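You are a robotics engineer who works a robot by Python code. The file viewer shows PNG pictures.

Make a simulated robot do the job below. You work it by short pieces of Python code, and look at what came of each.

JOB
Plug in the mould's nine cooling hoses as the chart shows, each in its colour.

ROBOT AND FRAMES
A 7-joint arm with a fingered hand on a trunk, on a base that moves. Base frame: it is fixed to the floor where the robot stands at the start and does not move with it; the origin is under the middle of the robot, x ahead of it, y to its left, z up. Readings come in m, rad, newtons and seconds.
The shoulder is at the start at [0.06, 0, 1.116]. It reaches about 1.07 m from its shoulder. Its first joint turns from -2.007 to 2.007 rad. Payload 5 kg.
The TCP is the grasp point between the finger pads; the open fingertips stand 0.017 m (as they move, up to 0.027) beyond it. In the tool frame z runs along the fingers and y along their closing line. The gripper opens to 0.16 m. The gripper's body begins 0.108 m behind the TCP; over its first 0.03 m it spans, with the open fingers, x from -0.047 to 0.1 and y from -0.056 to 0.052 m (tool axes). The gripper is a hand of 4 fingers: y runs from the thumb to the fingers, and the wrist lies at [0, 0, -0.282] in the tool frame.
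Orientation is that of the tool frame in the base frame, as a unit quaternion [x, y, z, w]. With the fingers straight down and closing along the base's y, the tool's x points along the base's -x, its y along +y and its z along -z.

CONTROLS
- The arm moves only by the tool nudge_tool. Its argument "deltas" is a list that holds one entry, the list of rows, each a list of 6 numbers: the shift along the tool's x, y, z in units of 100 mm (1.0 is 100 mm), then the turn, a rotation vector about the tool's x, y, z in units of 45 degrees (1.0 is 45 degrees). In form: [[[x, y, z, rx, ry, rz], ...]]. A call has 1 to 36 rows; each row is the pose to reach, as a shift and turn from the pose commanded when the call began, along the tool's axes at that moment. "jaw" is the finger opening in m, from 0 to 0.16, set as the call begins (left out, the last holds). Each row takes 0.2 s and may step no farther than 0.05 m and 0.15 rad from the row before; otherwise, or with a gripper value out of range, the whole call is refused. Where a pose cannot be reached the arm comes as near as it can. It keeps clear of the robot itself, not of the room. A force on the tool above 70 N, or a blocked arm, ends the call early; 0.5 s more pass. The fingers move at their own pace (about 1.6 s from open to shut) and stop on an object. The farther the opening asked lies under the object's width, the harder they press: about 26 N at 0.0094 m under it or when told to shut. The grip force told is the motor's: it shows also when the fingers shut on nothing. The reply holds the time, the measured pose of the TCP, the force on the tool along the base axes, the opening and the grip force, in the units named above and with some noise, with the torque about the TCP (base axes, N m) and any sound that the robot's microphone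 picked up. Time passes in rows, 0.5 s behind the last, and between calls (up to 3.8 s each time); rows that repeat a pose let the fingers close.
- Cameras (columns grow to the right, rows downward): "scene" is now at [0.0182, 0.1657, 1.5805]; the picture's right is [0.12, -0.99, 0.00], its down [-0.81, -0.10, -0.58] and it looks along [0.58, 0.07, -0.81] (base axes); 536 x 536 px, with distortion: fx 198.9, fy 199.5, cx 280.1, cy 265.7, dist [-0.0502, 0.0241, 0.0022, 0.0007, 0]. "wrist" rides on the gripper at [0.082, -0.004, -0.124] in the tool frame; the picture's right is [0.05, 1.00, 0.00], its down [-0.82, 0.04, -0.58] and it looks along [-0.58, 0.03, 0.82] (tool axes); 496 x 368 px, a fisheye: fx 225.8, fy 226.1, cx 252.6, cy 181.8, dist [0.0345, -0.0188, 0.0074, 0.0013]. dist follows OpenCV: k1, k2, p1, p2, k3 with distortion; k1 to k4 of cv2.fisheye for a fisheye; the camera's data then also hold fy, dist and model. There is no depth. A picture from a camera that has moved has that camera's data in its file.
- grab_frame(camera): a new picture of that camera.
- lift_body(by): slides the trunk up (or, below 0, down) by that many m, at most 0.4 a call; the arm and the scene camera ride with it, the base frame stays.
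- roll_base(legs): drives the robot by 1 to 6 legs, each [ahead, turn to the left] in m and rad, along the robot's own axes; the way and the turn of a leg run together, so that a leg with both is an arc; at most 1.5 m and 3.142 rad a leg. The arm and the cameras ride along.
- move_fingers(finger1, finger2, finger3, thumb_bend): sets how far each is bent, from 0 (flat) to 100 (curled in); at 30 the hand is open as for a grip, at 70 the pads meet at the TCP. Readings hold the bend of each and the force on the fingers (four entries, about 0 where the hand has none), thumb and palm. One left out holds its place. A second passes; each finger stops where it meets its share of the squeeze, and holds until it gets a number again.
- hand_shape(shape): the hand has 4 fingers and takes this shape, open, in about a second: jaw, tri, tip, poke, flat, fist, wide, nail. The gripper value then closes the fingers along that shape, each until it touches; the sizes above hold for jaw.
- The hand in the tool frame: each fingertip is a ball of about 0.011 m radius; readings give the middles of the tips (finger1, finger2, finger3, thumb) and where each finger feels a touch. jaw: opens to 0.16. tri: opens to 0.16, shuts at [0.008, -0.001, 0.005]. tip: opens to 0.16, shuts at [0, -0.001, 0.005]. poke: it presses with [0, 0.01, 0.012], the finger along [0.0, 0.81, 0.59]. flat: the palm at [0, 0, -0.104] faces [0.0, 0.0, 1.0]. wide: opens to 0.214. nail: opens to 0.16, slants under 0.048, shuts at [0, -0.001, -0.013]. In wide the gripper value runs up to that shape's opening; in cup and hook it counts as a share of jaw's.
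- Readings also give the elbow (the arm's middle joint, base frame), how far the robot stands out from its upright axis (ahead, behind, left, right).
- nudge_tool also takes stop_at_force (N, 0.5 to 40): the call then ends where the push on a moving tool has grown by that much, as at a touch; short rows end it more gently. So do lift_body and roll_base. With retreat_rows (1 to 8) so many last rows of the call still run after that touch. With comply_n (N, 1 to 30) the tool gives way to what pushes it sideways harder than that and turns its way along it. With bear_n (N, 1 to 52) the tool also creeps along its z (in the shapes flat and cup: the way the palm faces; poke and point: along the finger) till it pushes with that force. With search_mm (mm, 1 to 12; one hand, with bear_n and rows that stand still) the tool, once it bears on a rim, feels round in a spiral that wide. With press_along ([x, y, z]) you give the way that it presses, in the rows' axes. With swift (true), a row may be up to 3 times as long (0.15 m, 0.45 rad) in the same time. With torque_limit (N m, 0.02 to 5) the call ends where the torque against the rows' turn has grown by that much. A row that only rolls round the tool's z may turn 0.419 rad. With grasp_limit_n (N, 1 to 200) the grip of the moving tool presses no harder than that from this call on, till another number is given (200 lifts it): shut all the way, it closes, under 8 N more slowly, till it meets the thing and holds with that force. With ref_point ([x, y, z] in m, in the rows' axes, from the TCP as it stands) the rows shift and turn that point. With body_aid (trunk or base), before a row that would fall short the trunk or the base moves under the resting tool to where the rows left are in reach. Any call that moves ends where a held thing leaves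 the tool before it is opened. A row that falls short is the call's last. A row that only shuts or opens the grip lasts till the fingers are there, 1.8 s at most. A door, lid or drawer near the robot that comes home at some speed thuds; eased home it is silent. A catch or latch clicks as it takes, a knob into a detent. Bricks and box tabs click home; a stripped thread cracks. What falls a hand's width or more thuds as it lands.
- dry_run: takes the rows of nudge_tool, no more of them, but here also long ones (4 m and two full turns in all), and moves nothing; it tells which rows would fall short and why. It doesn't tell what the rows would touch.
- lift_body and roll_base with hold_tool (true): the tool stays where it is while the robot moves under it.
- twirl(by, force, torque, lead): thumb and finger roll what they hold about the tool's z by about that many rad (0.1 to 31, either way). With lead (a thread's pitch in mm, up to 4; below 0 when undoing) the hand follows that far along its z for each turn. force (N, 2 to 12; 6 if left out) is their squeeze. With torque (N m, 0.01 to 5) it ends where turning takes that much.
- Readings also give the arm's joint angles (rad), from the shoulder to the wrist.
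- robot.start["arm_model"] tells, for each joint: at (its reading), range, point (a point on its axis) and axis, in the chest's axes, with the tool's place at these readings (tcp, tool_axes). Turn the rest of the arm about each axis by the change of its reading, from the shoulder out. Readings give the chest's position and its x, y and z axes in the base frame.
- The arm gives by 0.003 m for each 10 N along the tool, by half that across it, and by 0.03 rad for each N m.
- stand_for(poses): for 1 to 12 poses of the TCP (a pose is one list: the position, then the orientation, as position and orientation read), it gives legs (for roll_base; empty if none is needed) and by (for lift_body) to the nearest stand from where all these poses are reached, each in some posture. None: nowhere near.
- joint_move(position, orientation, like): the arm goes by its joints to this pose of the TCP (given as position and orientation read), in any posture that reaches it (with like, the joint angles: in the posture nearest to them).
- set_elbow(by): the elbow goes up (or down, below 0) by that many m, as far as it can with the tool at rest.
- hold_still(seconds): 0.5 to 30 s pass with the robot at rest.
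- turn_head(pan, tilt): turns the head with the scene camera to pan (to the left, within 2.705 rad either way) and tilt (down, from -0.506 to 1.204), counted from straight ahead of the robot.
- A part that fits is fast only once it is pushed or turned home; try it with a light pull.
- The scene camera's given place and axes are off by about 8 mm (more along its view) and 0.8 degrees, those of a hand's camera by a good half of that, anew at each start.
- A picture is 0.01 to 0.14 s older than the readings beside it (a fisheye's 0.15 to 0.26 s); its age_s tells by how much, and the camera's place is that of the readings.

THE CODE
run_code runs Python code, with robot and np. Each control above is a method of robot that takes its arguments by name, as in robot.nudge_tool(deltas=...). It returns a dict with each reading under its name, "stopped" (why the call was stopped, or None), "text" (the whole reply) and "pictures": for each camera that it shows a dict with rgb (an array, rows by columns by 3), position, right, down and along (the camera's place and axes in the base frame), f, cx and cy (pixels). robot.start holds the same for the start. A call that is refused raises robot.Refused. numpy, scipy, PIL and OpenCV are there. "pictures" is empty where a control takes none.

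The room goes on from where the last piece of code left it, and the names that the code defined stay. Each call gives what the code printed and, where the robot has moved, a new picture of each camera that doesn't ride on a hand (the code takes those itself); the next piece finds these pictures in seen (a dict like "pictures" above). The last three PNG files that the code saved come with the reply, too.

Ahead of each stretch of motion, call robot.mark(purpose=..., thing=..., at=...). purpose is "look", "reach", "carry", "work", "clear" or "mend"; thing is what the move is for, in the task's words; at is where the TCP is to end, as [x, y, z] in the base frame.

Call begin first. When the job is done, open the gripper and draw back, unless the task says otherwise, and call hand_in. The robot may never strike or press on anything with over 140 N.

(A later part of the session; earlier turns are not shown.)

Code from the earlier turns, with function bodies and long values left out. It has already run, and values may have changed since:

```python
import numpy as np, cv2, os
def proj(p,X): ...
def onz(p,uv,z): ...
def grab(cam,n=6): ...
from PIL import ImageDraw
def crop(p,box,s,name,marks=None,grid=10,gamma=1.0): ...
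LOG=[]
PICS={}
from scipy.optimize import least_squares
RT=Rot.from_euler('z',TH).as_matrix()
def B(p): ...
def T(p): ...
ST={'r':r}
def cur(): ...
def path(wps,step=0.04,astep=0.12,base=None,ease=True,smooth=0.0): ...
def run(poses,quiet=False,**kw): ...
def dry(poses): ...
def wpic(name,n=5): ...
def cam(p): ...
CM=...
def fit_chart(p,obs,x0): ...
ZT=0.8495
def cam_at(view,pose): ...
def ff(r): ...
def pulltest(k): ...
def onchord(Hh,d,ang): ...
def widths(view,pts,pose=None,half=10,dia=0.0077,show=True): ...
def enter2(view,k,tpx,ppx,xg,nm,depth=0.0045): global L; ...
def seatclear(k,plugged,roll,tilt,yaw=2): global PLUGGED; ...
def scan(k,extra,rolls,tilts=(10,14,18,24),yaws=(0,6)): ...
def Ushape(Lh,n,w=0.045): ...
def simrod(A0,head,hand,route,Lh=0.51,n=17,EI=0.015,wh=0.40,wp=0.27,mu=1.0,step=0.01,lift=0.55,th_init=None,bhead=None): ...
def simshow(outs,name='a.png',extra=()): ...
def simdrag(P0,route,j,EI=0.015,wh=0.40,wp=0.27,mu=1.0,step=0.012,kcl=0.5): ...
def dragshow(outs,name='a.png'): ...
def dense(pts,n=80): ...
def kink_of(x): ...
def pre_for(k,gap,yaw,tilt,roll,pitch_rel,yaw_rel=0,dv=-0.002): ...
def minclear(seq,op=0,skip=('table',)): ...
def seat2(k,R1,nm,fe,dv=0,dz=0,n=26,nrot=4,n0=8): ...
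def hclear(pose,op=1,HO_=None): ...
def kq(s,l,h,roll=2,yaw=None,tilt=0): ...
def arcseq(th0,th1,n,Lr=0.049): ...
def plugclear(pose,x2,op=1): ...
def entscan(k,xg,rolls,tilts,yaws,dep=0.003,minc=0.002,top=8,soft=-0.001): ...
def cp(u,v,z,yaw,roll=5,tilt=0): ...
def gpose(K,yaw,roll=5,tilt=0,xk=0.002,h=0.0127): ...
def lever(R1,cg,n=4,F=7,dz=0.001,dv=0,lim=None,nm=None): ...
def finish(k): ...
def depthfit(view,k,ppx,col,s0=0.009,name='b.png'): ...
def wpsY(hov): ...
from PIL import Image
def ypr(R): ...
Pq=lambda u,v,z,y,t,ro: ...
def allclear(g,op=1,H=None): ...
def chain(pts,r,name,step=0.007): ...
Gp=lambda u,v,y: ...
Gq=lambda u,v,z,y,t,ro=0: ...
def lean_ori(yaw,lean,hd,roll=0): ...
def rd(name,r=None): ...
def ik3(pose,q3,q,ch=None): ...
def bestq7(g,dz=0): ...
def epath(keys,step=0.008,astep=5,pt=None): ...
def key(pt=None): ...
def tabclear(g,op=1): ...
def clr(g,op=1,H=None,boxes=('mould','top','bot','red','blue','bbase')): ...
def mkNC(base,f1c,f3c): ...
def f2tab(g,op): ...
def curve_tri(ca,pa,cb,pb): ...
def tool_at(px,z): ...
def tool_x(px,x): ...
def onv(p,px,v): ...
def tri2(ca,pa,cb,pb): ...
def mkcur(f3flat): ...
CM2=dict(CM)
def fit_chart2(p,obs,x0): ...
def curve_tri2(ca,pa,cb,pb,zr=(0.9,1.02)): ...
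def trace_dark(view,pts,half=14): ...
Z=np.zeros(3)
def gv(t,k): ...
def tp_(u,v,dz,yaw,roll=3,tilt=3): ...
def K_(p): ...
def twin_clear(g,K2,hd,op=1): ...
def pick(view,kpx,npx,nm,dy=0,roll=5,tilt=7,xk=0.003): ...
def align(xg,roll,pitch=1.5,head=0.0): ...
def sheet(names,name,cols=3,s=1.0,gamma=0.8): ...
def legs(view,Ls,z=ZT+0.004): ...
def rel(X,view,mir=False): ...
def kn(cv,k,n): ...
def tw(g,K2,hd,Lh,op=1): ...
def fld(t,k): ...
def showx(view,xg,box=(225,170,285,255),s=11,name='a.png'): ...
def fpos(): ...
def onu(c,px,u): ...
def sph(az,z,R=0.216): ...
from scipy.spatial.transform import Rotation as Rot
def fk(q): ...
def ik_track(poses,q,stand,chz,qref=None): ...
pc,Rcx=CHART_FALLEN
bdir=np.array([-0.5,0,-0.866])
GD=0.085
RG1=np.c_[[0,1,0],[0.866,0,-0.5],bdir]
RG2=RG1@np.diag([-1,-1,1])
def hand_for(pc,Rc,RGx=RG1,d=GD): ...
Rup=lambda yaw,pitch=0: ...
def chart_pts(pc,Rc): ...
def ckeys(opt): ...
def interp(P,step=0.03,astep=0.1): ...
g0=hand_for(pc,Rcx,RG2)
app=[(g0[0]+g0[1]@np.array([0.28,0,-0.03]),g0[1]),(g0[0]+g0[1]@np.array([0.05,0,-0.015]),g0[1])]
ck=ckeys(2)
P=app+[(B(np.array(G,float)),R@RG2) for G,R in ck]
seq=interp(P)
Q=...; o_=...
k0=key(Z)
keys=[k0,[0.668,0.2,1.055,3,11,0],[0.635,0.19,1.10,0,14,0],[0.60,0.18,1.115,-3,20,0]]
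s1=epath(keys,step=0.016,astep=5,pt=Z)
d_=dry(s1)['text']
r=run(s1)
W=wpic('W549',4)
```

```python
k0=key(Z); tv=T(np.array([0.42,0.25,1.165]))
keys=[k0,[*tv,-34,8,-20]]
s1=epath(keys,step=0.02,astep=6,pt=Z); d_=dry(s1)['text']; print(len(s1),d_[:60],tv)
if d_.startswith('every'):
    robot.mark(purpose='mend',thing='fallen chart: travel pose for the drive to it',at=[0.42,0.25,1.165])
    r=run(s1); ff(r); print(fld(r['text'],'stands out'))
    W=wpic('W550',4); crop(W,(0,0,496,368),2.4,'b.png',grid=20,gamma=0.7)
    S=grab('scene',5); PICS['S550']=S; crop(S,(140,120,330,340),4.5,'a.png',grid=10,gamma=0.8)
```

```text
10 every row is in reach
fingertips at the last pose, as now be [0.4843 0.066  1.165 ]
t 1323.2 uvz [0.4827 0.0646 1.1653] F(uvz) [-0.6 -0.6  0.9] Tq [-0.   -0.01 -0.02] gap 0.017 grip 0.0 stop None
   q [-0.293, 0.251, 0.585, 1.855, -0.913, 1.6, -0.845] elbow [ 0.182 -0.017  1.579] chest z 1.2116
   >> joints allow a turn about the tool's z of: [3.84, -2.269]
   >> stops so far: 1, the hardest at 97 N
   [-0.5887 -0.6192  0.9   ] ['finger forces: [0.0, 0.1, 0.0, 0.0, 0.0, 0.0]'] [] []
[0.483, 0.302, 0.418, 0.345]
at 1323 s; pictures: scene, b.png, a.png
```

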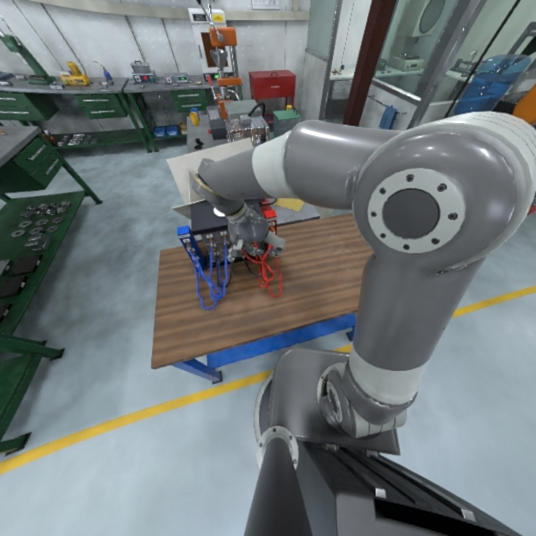

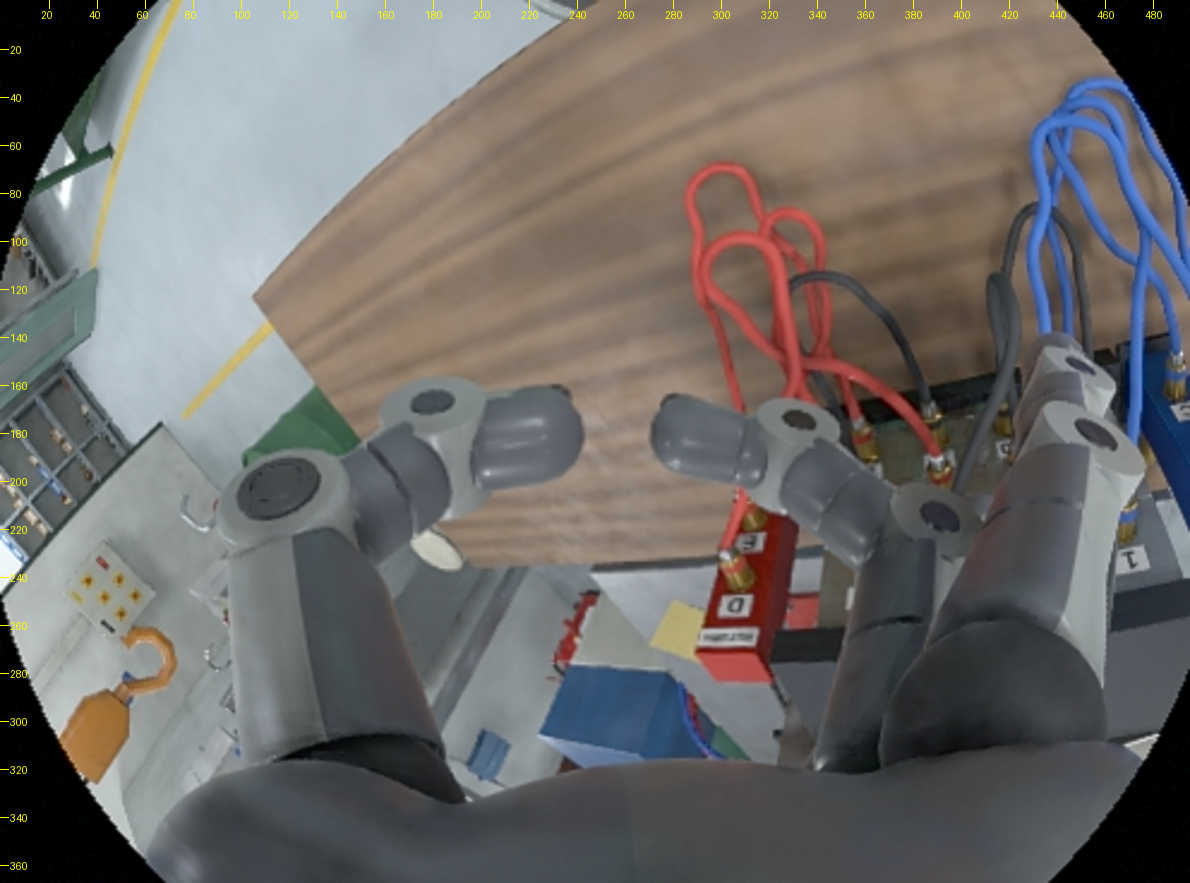

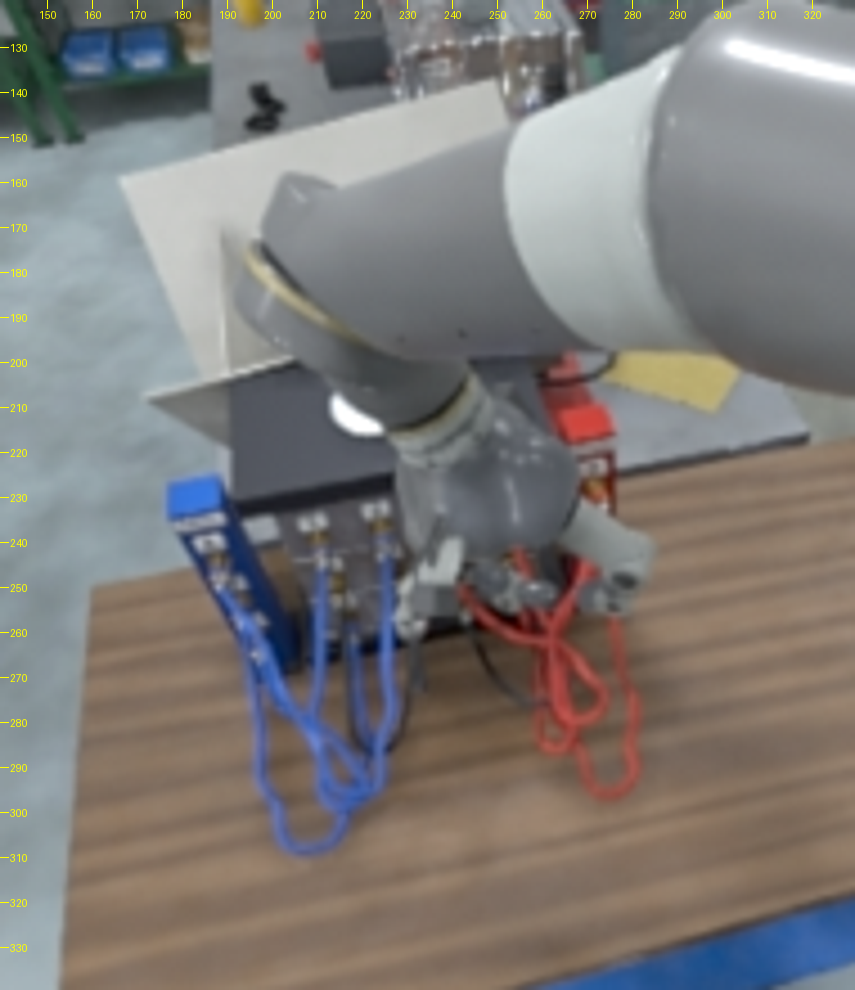

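```python
ca=cam_at('W550',PICS['W550']['tool']); cs=cam(PICS['S550'])
for nm,a,b in [('red1',(301,69),(275,296.3)),('red2',(327,89),(263,286)),('red3',(311,99),(268.5,280)),('blue2',(444,50),(216,298.5)),('blue1',(452,41),(216,296)),('blueB',(458,34),(208,309)),('blk10',(432,85),(221,287))]:
    print(nm,tri2(ca,a,cs,b))
S0=robot.start['pictures']['scene']; c0=cam(S0)
print([k for k in PICS if k.startswith('S')][:12])
crop(S0,(150,150,350,350),5,'a.png',grid=10)
```

```text
red1 (array([0.4801, 0.0442, 0.8536]), np.float64(0.0))
red2 (array([0.517 , 0.0857, 0.9095]), np.float64(0.0058))
red3 (array([0.5122, 0.0627, 0.954 ]), np.float64(0.0001))
blue2 (array([0.5171, 0.2928, 0.8957]), np.float64(0.0084))
blue1 (array([0.4904, 0.28  , 0.9642]), np.float64(0.0055))
blueB (array([0.5062, 0.3451, 0.8445]), np.float64(0.0023))
blk10 (array([0.5758, 0.2653, 0.8798]), np.float64(0.0138))
['S0', 'S1', 'S2', 'S3', 'S4', 'S5', 'S6', 'S7', 'S8', 'S9', 'S10', 'S11']
at 1323 s; pictures: a.png
```

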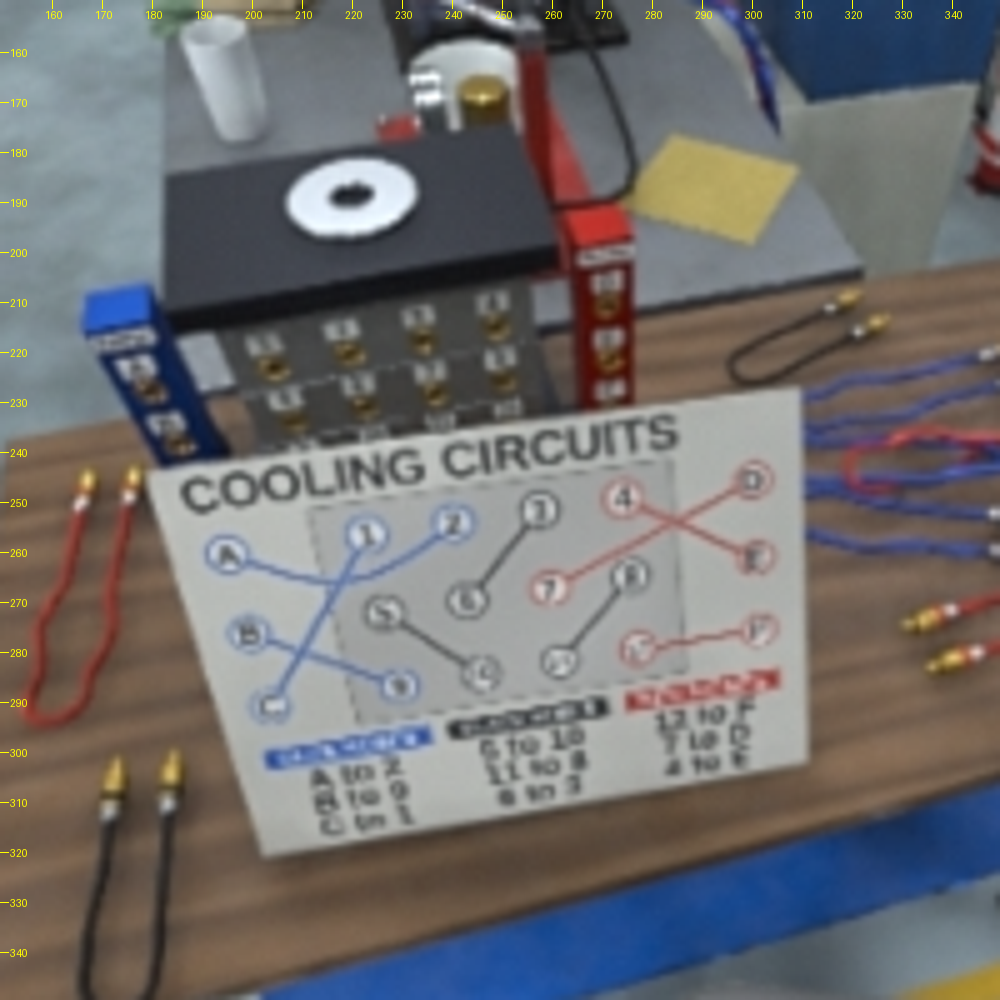

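```python
obs0={'TL':np.array([178.5,244.0]),'TR':np.array([309.7,227.2]),'BL':np.array([202.0,320.8]),'BR':np.array([311.2,302.0])}
def res0(x):
    R=Rup(x[2]); p=B([x[0],x[1],ZT+0.265]); return np.concatenate([proj(c0,p+R@np.array(CM[k]))-uv for k,uv in obs0.items()])
s_=least_squares(res0,[0.54,0.12,-5]); print(s_.x,s_.fun.round(1)); CH0=s_.x
print([T(onz(c0,obs0[k],ZT+0.002)).round(3) for k in ('BL','BR')],[T(onz(c0,obs0[k],ZT+0.265)).round(3) for k in ('TL','TR')])
print([T(onz(c0,np.array(p,float),z)).round(3) for p,z in [((181,213.5),1.111),((262,196.5),1.111),((219.8,188.5),1.118),((166,213),1.097),((205,347),ZT),((348,307),ZT)]])
print([T(onz(cs,np.array(p,float),z)).round(3) for p,z in [((160,249.5),ZT),((151.5,366.5),ZT),((416.5,290),ZT),((357.5,212),ZT)]])
```

```text
[ 0.5423  0.1203 -5.8968] [-0.2 -0.1  0.  -0.2  0.2 -0.  -0.   0.3]
[array([0.413, 0.348, 0.852]), array([ 0.37 , -0.075,  0.852])] [array([0.564, 0.331, 1.114]), array([ 0.52 , -0.09 ,  1.114])]
[array([0.716, 0.324, 1.111]), array([0.731, 0.023, 1.111]), array([0.819, 0.173, 1.118]), array([0.754, 0.384, 1.097]), array([0.315, 0.345, 0.85 ]), array([ 0.31 , -0.209,  0.85 ])]
[array([0.925, 0.57 , 0.85 ]), array([0.329, 0.572, 0.85 ]), array([ 0.323, -0.617,  0.849]), array([ 0.907, -0.625,  0.85 ])]
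at 1323 s; pictures: none, as the robot has not moved
```

```python
def sim_legs(st,legs):
    u,v,h=st; out=[(u,v,h)]
    for a,t in legs:
        n=12
        for i in range(n):
            hm=h+t/n/2; u+=a/n*np.cos(hm); v+=a/n*np.sin(hm); h+=t/n; out.append((u,v,h))
    return np.array(out)
ang=np.arctan2(RT[1,0],RT[0,0]); print(np.degrees(ang))
def stand_now():
    x,y,h=eval(fld(ST['r']['text'],'robot x, y, heading')); t=T([x,y,0]); return (t[0],t[1],h-ang)
legs=[[-0.2,np.pi/2+ang],[0.70,0],[0.47*np.pi/2,-np.pi/2],[0.28,0]]
tr=sim_legs(stand_now(),legs+[[0.185*np.pi/2,-np.pi/2]]); print(tr[::12].round(3))
S=PICS['S550']; im=crop(S,(0,0,536,536),2,None,grid=0,gamma=0.8); d=ImageDraw.Draw(im)
for u,v,h in tr[::4]:
    th=np.linspace(0,2*np.pi,40); P=np.array([B([u+0.4*np.cos(t),v+0.4*np.sin(t),0]) for t in th]); q=proj(cs,P)
    d.line([(2*x,2*y) for x,y in q],fill='red')
im.save('a.png')
```

```text
23.000000000000004
[[ 0.001 -0.    -0.402]
 [-0.14  -0.093  1.57 ]
 [-0.139  0.607  1.57 ]
 [ 0.332  1.076 -0.001]
 [ 0.612  1.076 -0.001]
 [ 0.797  0.891 -1.572]]
at 1323 s; pictures: a.png
```

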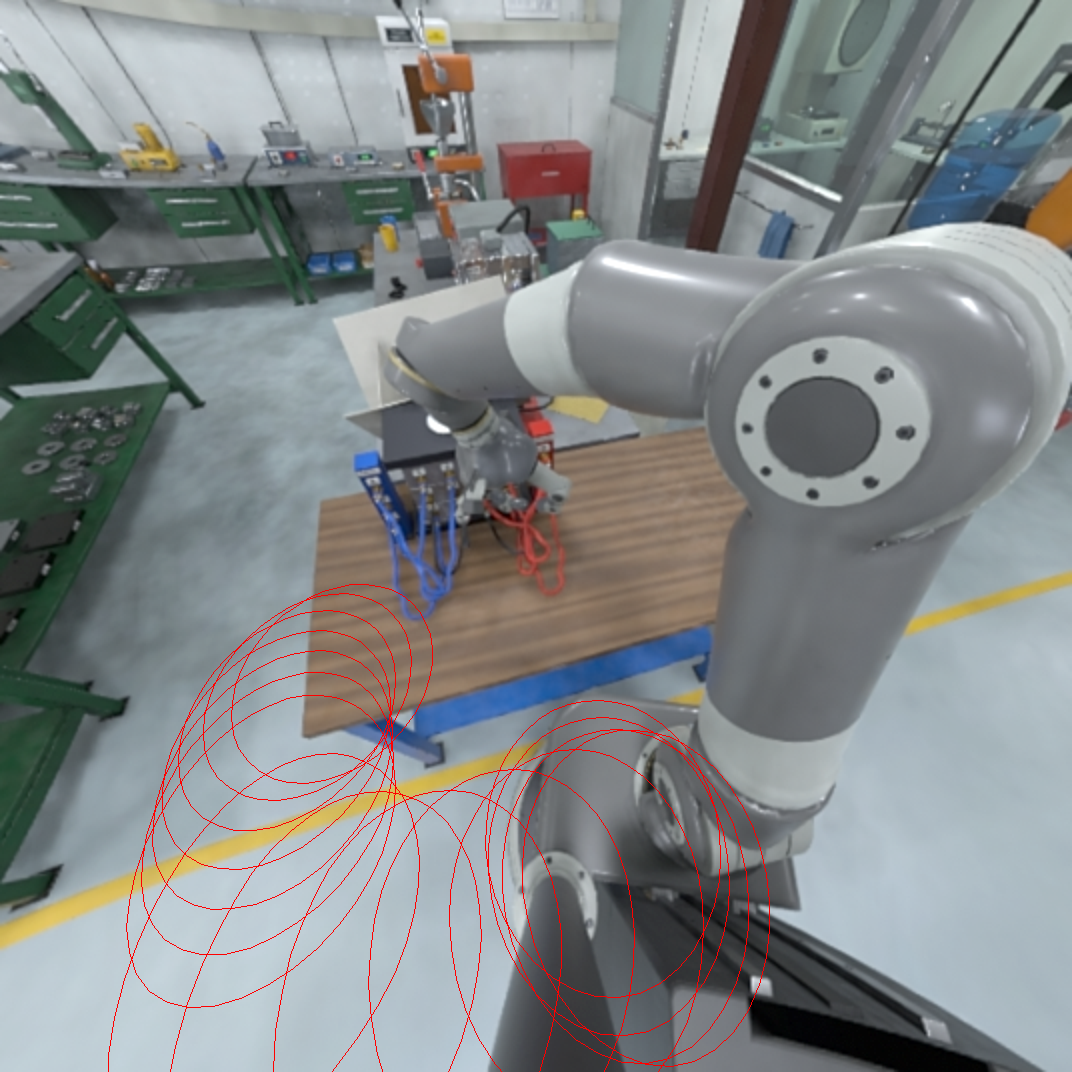

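```python
robot.mark(purpose='mend',thing='fallen chart: drive to the left side of the table',at=[float(x) for x in B([1.05,0.47,1.32])])
r=robot.lift_body(by=0.155); ST['r']=r; LOG.append(r['text']); print(r['stopped'],fld(r['text'],'chest position'))
r=robot.roll_base(legs=[[float(a),float(t)] for a,t in legs]); ST['r']=r; LOG.append(r['text']); ST['cmd']=cur()
print(r['text']); print(np.round(stand_now(),3))
```

```text
None [0.0015, 0.0015, 1.365]
time: 1339.8
position: [0.4384, 1.6239, 1.3197]
orientation: [-0.111, 0.977, -0.163, 0.087]
force: [0.0, 0.0, 0.9]
wrist_torque: [-0.05, 0.01, -0.03]
finger_gap: 0.017
grasp_force: 0.0
shape: nail
bend: [2.0, 71.0, 1.0, 57.0]
finger forces: [0.1, 0.0, 0.1, 0.0, 0.0, 0.0]
fingertips: [[0.0302, 0.1248, -0.0154], [0.0, 0.0186, -0.0121], [-0.0308, 0.1241, -0.0154], [-0.0001, -0.0207, -0.0136]]
joint angles: [-0.276, 0.255, 0.604, 1.852, -0.922, 1.609, -0.836]
elbow: [0.2901, 1.352, 1.7282]
trunk travel left (down, up): [-0.975, 0.015]
robot x, y, heading: [0.147, 1.2254, 0.399]
stands out: [0.485, 0.302, 0.419, 0.345]
chest position: [0.1481, 1.23, 1.3656]
chest axes: [[0.9211, 0.3893, -0.0007], [-0.3893, 0.9211, -0.0002], [0.0006, 0.0005, 1.0]]
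head pan, tilt: [0.117, 0.953]
stops so far: 1, the hardest at 97 N
cut short: leg 1, 3
[ 0.614  1.071 -0.002]
at 1340 s; pictures: scene
```

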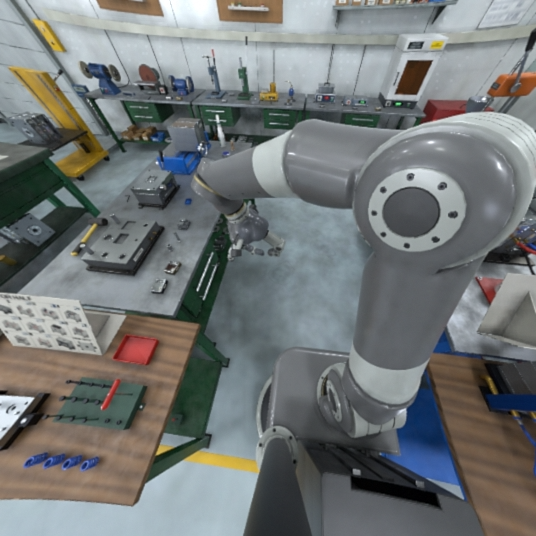

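```python
S=grab('scene',5); PICS['S551']=S; cs=cam(S)
def wire(im,c,box,s,segs,col='lime'):
    d=ImageDraw.Draw(im)
    for a,b in segs:
        q=proj(c,np.array([B(np.array(a)*(1-t)+np.array(b)*t) for t in np.linspace(0,1,12)])); d.line([((x-box[0]+.5)*s,(y-box[1]+.5)*s) for x,y in q],fill=col)
def rect(u0,u1,v0,v1,z): P=[(u0,v0,z),(u1,v0,z),(u1,v1,z),(u0,v1,z)]; return [(P[i],P[(i+1)%4]) for i in range(4)]
def chart_segs(pc,Rc):
    V={k:T(pc+Rc@np.array(v)) for k,v in CM.items()}; return [(V[a],V[b]) for a,b in (('TL','TR'),('TL','BL'),('TR','BR'),('BL','BR'),('BL','FL'),('BR','FR'),('FL','FR'))]
SEG=rect(0.322,0.92,-0.625,0.571,ZT)+rect(0.7245,0.903,0.025,0.323,1.111)+rect(0.735,0.785,0.334,0.384,1.097)
box=(400,220,536,536); im=crop(S,box,3.2,None,grid=10,gamma=0.8); wire(im,cs,box,3.2,SEG); wire(im,cs,box,3.2,chart_segs(pc,Rcx),'red'); im.save('a.png')
for p in [(199,325),(132,505),(176,318),(207,437),(228,362)]: print(p,T(onz(cs,np.array(p,float),0.85)).round(2),T(onz(cs,np.array(p,float),0.0)).round(2))
```

```text
(199, 325) [0.92 1.67 0.85] [1.16 2.04 0.  ]
(132, 505) [0.33 1.68 0.85] [0.06 2.06 0.  ]
(176, 318) [0.94 1.8  0.85] [1.2  2.29 0.  ]
(207, 437) [0.51 1.5  0.85] [0.39 1.72 0.  ]
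(228, 362) [0.77 1.48 0.85] [0.89 1.69 0.  ]
at 1340 s; pictures: a.png
```

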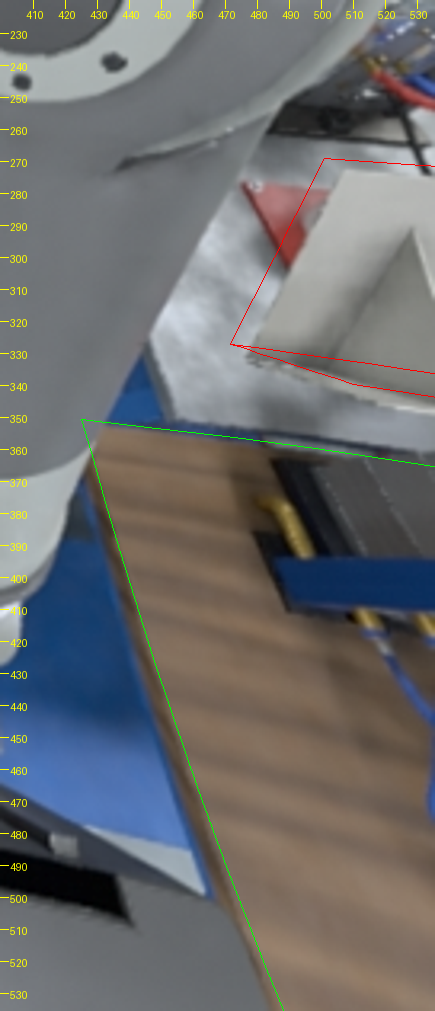

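```python
st=stand_now(); rad=st[1]-0.887; leg=[[float(rad*(np.pi/2+st[2])),float(-np.pi/2-st[2])]]; print(sim_legs(st,leg)[-1])
r=robot.roll_base(legs=leg); ST['r']=r; LOG.append(r['text']); ST['cmd']=cur()
print(r['stopped'],np.round(stand_now(),3),fld(r['text'],'cut short'),T(cur()[0]),np.round(ypr(cur()[1])))
S=grab('scene',5); PICS['S552']=S; cs=cam(S)
W=wpic('W552',4); crop(W,(0,0,496,368),2.4,'b.png',grid=20,gamma=0.8)
box=(120,120,400,400); im=crop(S,box,3.5,None,grid=10,gamma=0.8); wire(im,cs,box,3.5,SEG); wire(im,cs,box,3.5,chart_segs(pc,Rcx),'red'); im.save('a.png')
```

```text
[ 0.7974  0.8869 -1.5708]
None [ 0.805  0.894 -1.561] leg 1 [1.0583 0.4749 1.3207] [-101.    8.  -20.]
at 1344 s; pictures: scene, b.png, a.png
```

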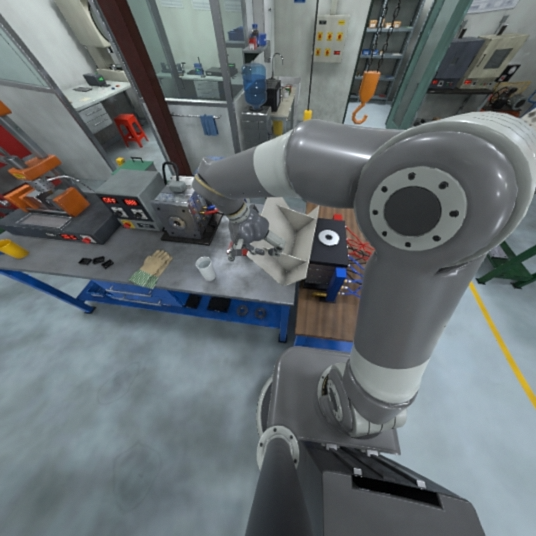

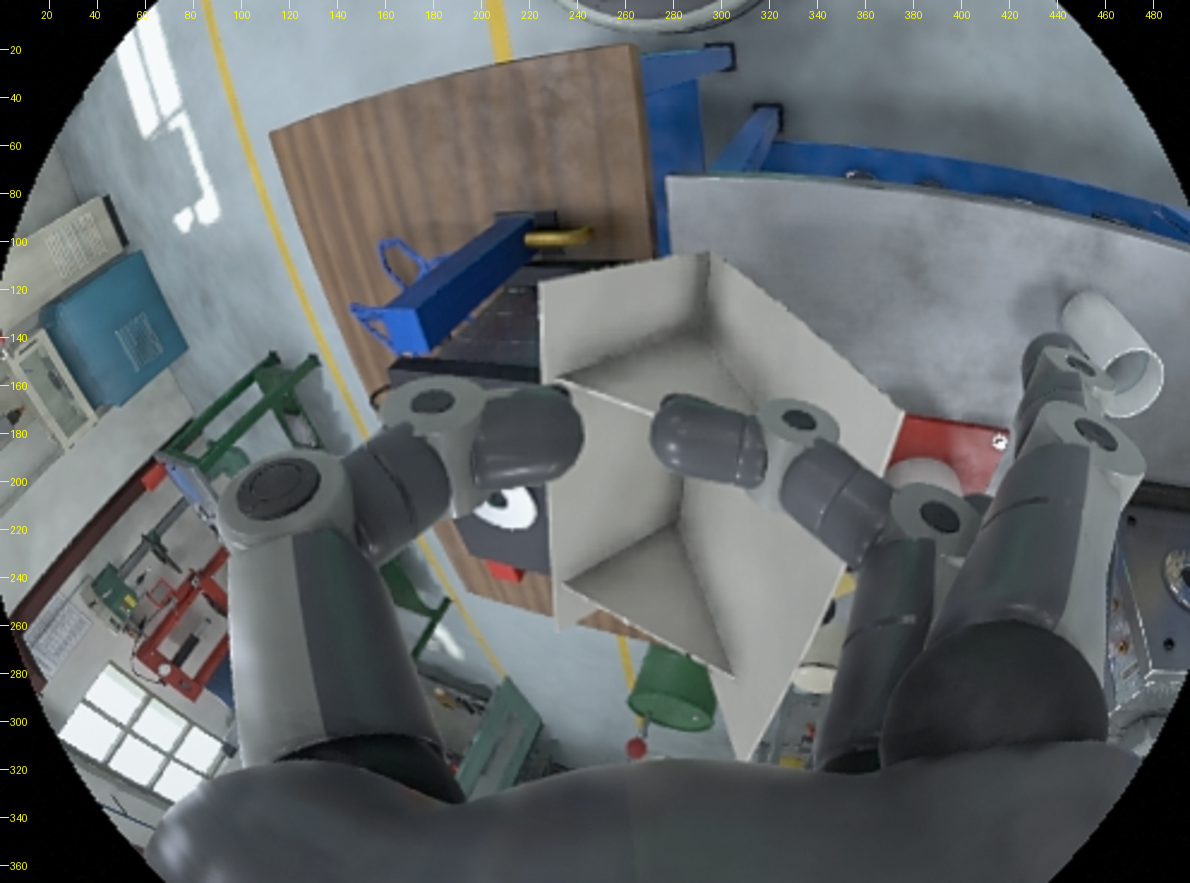

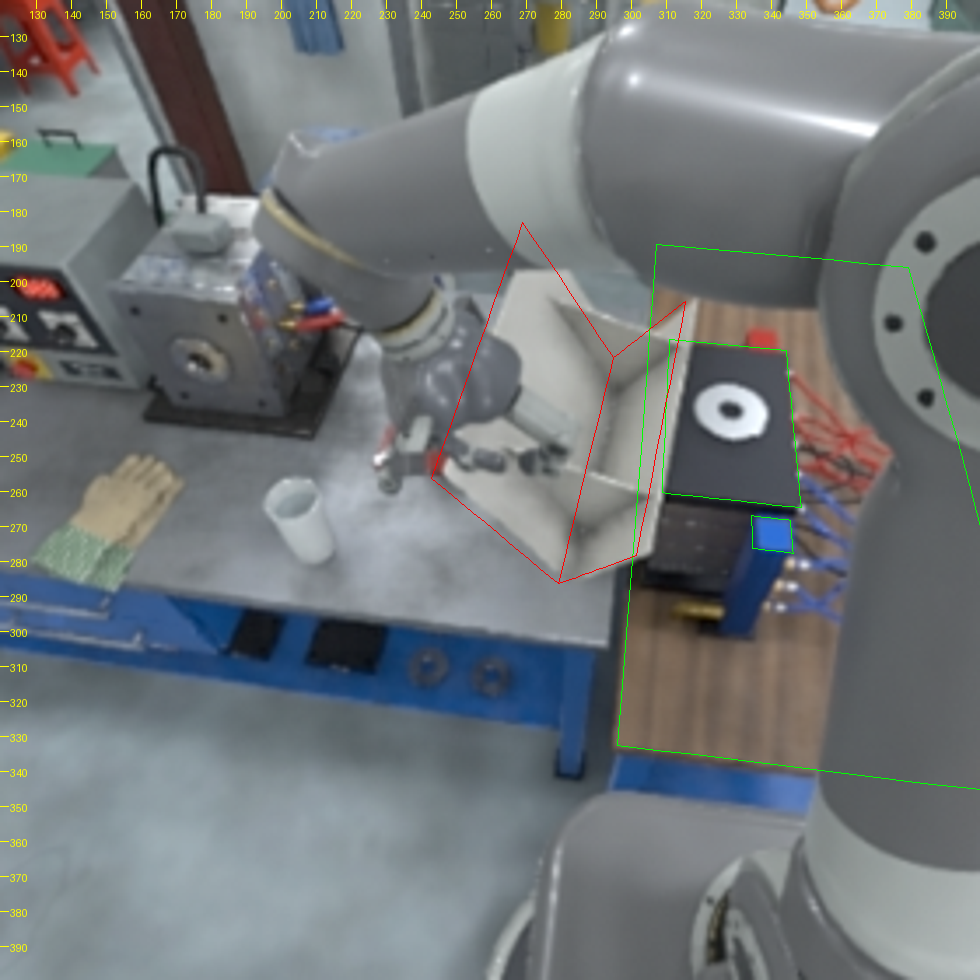

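```python
import inspect
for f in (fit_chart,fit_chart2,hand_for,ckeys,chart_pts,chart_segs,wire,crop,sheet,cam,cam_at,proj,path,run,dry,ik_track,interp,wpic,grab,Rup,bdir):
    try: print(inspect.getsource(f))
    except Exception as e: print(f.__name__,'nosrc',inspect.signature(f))
print(CM); print(CM2); print(pc,T(pc),Rcx); print(CH0)
from PIL import Image
Image.fromarray(PICS['W552']['rgb']).resize((1488,1104),Image.LANCZOS).save('a.png')
Image.fromarray(PICS['S552']['rgb']).resize((1340,1340),Image.LANCZOS).save('b.png')
```

```text
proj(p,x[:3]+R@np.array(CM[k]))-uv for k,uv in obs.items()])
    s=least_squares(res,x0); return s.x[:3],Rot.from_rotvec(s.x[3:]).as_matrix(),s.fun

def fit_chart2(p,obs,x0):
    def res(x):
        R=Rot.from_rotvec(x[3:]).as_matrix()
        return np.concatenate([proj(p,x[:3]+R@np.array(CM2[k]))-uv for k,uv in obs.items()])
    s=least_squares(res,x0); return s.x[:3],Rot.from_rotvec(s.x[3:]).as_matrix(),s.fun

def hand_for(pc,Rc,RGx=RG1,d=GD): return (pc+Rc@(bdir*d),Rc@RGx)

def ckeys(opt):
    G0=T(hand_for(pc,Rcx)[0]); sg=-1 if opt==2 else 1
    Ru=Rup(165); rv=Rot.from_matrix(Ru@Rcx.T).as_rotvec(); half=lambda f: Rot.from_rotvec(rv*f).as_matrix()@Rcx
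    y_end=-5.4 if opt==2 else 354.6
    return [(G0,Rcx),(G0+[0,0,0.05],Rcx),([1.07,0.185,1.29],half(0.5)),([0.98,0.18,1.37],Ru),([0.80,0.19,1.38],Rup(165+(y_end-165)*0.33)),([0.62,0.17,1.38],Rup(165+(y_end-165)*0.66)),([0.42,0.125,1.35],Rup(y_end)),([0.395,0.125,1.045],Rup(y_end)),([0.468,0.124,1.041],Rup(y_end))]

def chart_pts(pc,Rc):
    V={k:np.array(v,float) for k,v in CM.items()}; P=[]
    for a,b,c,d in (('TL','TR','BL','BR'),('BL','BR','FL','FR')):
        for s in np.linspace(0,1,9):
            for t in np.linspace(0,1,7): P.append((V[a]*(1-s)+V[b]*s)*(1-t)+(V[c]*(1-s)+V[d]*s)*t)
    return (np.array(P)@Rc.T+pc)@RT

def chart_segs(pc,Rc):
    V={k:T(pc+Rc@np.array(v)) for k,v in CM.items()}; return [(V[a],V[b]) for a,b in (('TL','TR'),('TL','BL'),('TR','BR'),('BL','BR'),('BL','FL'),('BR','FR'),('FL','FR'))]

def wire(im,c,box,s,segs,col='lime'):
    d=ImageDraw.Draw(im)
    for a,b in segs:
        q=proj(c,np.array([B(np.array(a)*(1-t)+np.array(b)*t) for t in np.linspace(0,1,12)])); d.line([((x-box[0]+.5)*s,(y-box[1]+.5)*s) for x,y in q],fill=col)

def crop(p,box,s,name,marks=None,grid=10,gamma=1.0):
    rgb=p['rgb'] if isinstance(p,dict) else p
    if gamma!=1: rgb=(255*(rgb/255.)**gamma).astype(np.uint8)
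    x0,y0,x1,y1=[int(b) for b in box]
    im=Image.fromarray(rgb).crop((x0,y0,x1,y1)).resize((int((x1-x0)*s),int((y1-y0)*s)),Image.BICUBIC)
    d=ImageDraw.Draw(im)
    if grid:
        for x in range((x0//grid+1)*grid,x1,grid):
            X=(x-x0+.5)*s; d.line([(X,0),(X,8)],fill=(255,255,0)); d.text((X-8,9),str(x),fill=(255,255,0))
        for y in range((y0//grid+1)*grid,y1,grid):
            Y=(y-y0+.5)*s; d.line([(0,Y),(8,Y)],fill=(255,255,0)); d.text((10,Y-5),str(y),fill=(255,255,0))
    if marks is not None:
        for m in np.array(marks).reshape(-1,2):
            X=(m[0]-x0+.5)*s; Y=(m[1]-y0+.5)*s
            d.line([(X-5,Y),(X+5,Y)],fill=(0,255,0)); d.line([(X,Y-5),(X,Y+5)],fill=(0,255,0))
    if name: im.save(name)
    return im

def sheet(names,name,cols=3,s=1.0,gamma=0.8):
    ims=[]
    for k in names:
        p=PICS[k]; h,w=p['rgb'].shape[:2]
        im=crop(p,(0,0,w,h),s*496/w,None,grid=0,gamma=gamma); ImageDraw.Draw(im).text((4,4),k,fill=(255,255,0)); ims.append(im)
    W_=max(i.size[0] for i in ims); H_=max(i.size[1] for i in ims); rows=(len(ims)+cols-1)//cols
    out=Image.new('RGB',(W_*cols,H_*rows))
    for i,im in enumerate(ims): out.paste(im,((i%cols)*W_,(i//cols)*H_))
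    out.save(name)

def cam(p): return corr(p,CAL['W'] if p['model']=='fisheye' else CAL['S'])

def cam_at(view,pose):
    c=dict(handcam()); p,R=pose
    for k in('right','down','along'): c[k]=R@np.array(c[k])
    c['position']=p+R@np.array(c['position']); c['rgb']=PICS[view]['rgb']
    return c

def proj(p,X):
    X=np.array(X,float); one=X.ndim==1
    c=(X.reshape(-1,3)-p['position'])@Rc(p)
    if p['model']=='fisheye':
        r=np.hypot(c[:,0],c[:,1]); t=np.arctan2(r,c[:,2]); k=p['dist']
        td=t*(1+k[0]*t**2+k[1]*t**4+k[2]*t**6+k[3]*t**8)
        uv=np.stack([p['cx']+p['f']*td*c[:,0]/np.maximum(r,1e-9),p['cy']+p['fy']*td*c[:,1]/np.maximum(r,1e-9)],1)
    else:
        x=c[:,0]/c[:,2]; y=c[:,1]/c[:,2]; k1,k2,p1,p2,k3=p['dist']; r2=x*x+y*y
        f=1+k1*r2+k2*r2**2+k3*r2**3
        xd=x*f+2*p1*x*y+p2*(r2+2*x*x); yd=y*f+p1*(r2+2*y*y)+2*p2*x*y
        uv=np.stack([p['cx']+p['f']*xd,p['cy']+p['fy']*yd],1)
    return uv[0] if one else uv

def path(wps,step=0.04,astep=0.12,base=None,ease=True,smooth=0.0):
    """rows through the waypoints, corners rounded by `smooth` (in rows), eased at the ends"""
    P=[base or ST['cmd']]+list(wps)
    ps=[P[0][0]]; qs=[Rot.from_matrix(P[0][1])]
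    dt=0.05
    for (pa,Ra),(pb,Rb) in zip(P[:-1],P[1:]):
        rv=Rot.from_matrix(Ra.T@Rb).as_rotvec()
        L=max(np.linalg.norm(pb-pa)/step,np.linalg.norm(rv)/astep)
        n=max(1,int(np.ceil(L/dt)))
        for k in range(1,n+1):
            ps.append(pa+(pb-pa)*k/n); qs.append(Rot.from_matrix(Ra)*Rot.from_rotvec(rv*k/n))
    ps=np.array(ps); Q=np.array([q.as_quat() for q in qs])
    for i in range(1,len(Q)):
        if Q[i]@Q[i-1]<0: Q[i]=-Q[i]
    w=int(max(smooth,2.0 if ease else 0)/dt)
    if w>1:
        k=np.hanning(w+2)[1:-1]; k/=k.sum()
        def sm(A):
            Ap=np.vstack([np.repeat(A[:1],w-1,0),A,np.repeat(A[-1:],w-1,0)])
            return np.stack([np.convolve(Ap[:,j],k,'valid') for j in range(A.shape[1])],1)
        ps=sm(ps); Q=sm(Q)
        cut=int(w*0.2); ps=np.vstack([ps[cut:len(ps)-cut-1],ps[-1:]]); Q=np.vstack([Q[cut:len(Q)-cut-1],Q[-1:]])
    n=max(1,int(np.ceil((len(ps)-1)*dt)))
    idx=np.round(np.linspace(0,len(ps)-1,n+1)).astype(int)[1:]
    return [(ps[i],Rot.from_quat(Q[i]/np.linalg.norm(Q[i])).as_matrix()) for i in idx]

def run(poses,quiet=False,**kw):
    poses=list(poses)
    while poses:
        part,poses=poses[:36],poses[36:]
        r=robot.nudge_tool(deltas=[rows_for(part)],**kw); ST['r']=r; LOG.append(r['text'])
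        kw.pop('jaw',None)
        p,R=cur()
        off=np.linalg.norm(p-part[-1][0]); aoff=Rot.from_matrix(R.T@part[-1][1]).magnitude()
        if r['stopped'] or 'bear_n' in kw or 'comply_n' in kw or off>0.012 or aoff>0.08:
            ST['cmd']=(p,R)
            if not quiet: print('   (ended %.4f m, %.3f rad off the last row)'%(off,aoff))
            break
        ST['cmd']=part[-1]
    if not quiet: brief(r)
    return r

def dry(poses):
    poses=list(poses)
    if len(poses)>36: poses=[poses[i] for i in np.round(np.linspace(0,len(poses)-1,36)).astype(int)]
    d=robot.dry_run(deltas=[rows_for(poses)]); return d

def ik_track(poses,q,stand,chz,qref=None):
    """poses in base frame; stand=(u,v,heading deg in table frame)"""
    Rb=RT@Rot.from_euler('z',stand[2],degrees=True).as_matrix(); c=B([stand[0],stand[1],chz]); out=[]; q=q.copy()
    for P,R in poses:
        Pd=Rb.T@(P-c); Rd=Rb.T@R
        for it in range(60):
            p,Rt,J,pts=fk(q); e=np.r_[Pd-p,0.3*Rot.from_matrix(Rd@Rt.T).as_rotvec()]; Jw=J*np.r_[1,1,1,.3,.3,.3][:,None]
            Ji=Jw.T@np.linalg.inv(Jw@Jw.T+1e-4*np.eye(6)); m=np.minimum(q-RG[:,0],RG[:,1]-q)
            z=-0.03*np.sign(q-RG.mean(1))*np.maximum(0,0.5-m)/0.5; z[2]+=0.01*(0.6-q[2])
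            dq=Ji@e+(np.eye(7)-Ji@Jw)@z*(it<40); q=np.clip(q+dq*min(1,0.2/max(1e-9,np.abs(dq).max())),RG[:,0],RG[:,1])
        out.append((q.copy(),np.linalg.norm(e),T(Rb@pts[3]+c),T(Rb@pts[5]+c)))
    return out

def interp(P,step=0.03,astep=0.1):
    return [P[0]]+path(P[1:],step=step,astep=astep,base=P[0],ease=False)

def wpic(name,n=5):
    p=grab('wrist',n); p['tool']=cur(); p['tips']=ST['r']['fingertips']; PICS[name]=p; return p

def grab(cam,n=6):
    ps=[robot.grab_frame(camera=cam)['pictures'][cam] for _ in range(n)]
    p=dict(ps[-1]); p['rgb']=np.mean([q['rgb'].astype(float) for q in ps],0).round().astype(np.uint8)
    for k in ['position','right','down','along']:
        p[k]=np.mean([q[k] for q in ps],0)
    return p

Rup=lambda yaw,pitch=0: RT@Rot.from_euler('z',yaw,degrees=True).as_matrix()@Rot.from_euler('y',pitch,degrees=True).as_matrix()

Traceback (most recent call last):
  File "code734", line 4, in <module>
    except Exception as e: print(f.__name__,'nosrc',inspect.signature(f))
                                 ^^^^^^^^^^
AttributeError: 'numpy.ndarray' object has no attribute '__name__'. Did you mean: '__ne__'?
at 1344 s; pictures: none, as the robot has not moved
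```

```python
print(CM); print(CM2); print(pc,T(pc),Rcx); print(CH0); print(bdir,RG1,RG2,GD)
Image.fromarray(PICS['W552']['rgb']).resize((1488,1104),Image.LANCZOS).save('a.png')
Image.fromarray(PICS['S552']['rgb']).resize((1340,1340),Image.LANCZOS).save('b.png')
```

```text
{'TL': [0, 0.212, 0], 'TR': [0, -0.212, 0], 'BL': [-0.152, 0.212, -0.263], 'BR': [-0.152, -0.212, -0.263], 'FL': [0.042, 0.212, -0.265], 'FR': [0.042, -0.212, -0.265]}
{'TL': [0, 0.212, 0], 'TR': [0, -0.212, 0], 'BL': [-0.152, 0.212, -0.263], 'BR': [-0.152, -0.212, -0.263], 'FL': [0.042, 0.212, -0.265], 'FR': [0.042, -0.212, -0.265], 'RTR': [-0.028, -0.126, -0.056], 'RTL': [-0.028, 0.128, -0.056]}
[0.9872 0.6296 1.2291] [1.1547 0.1938 1.2291] [[-0.55    0.292   0.7825]
 [-0.0229 -0.9418  0.3353]
 [ 0.8349  0.1665  0.5247]]
[ 0.5423  0.1203 -5.8968]
[-0.5    0.    -0.866] [[ 0.     0.866 -0.5  ]
 [ 1.     0.     0.   ]
 [ 0.    -0.5   -0.866]] [[ 0.    -0.866 -0.5  ]
 [-1.     0.     0.   ]
 [ 0.     0.5   -0.866]] 0.085
at 1344 s; pictures: a.png, b.png
```

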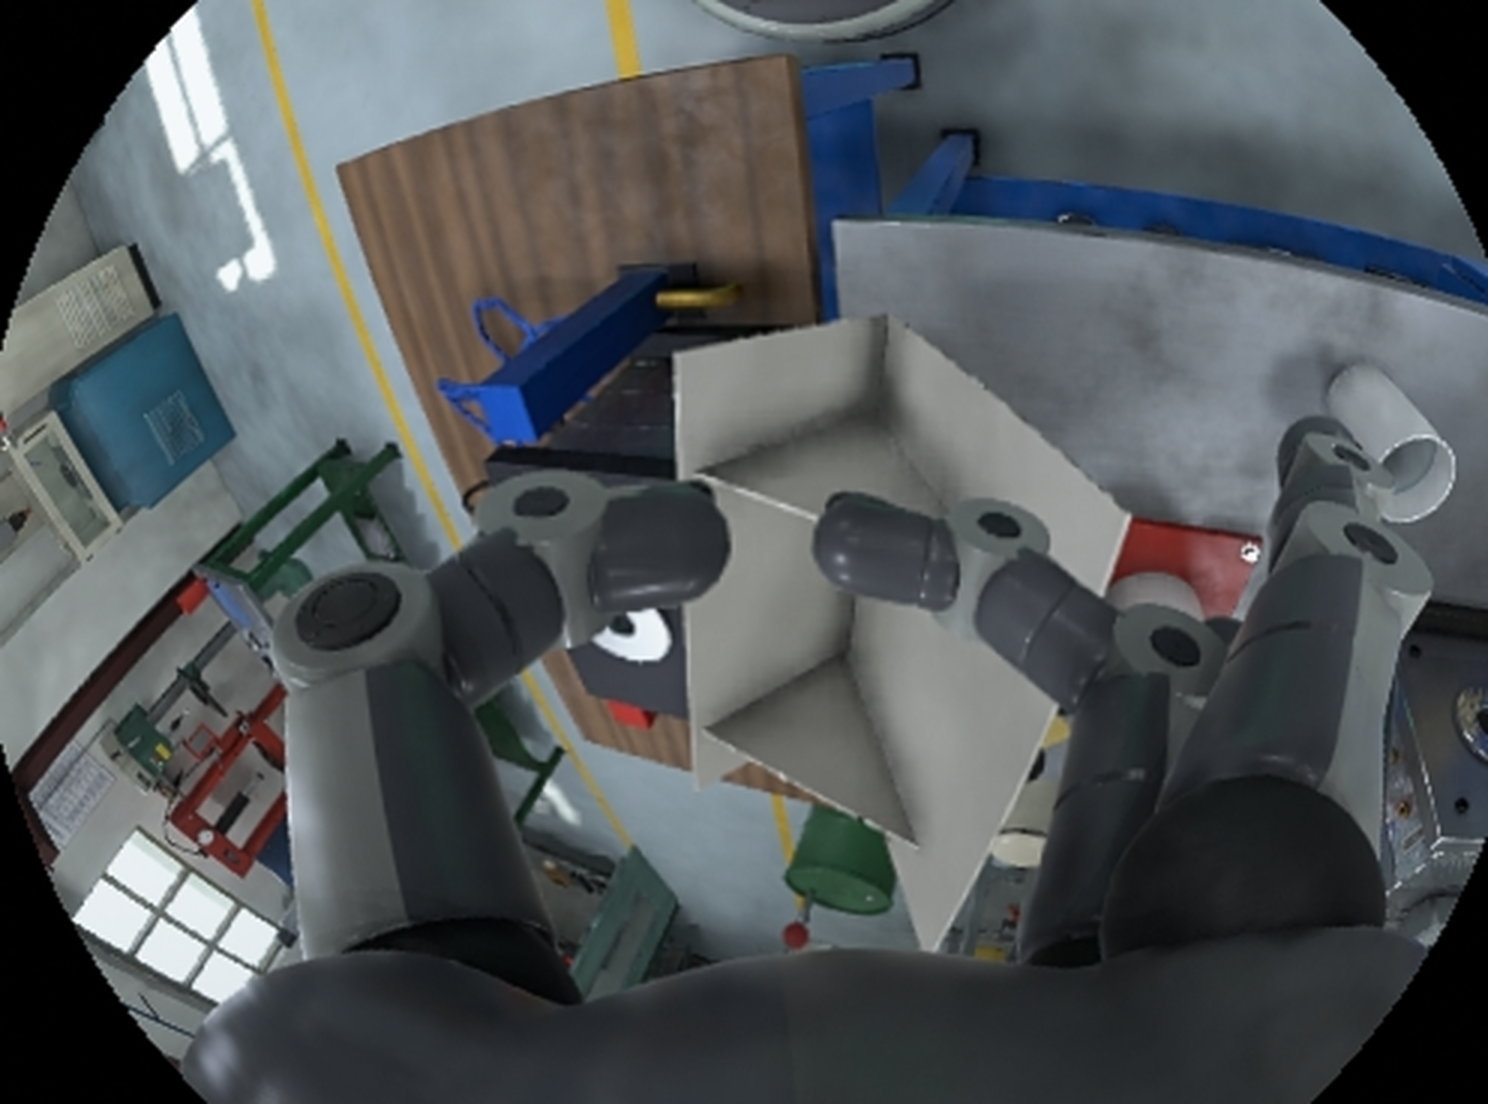

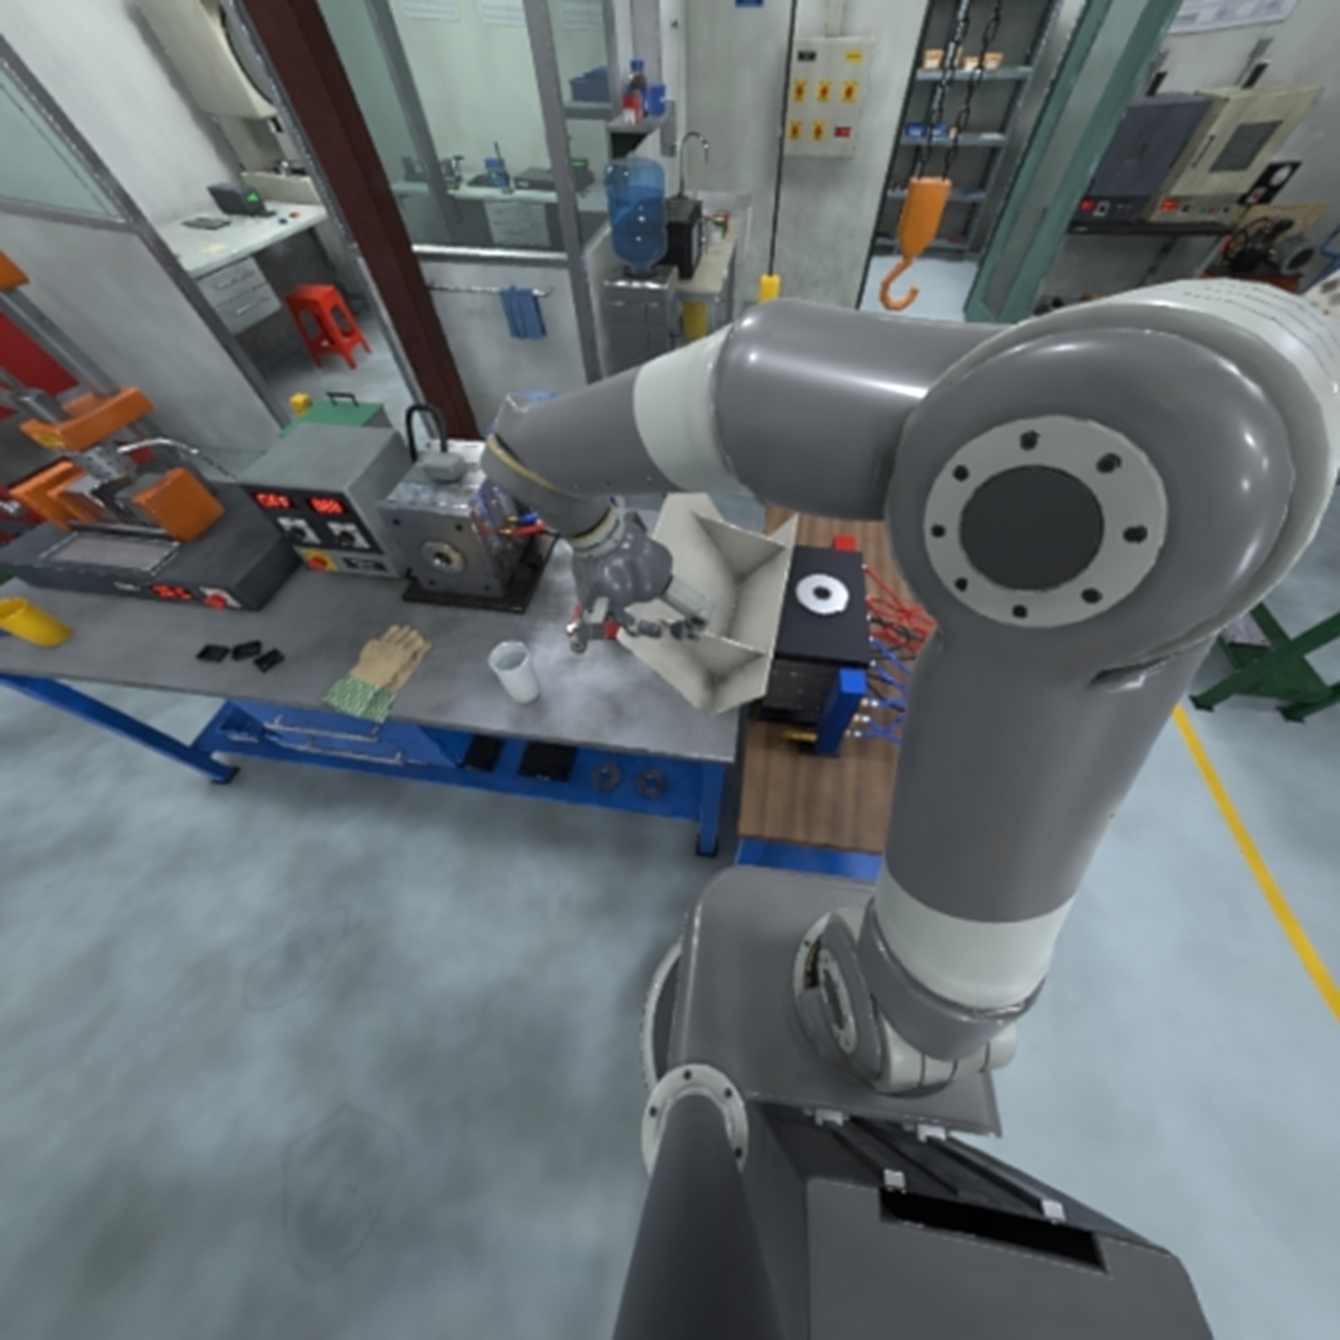

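```python
cw=cam_at('W552',PICS['W552']['tool']); cs=cam(PICS['S552'])
segs=chart_segs(pc,Rcx)
box=(200,85,400,330); im=crop(PICS['W552'],box,5,None); wire(im,cw,box,5,segs); im.save('a.png')
box=(235,185,335,295); im=crop(PICS['S552'],box,10,None); wire(im,cs,box,10,segs); im.save('b.png')
```

```text
at 1344 s; pictures: a.png, b.png
```

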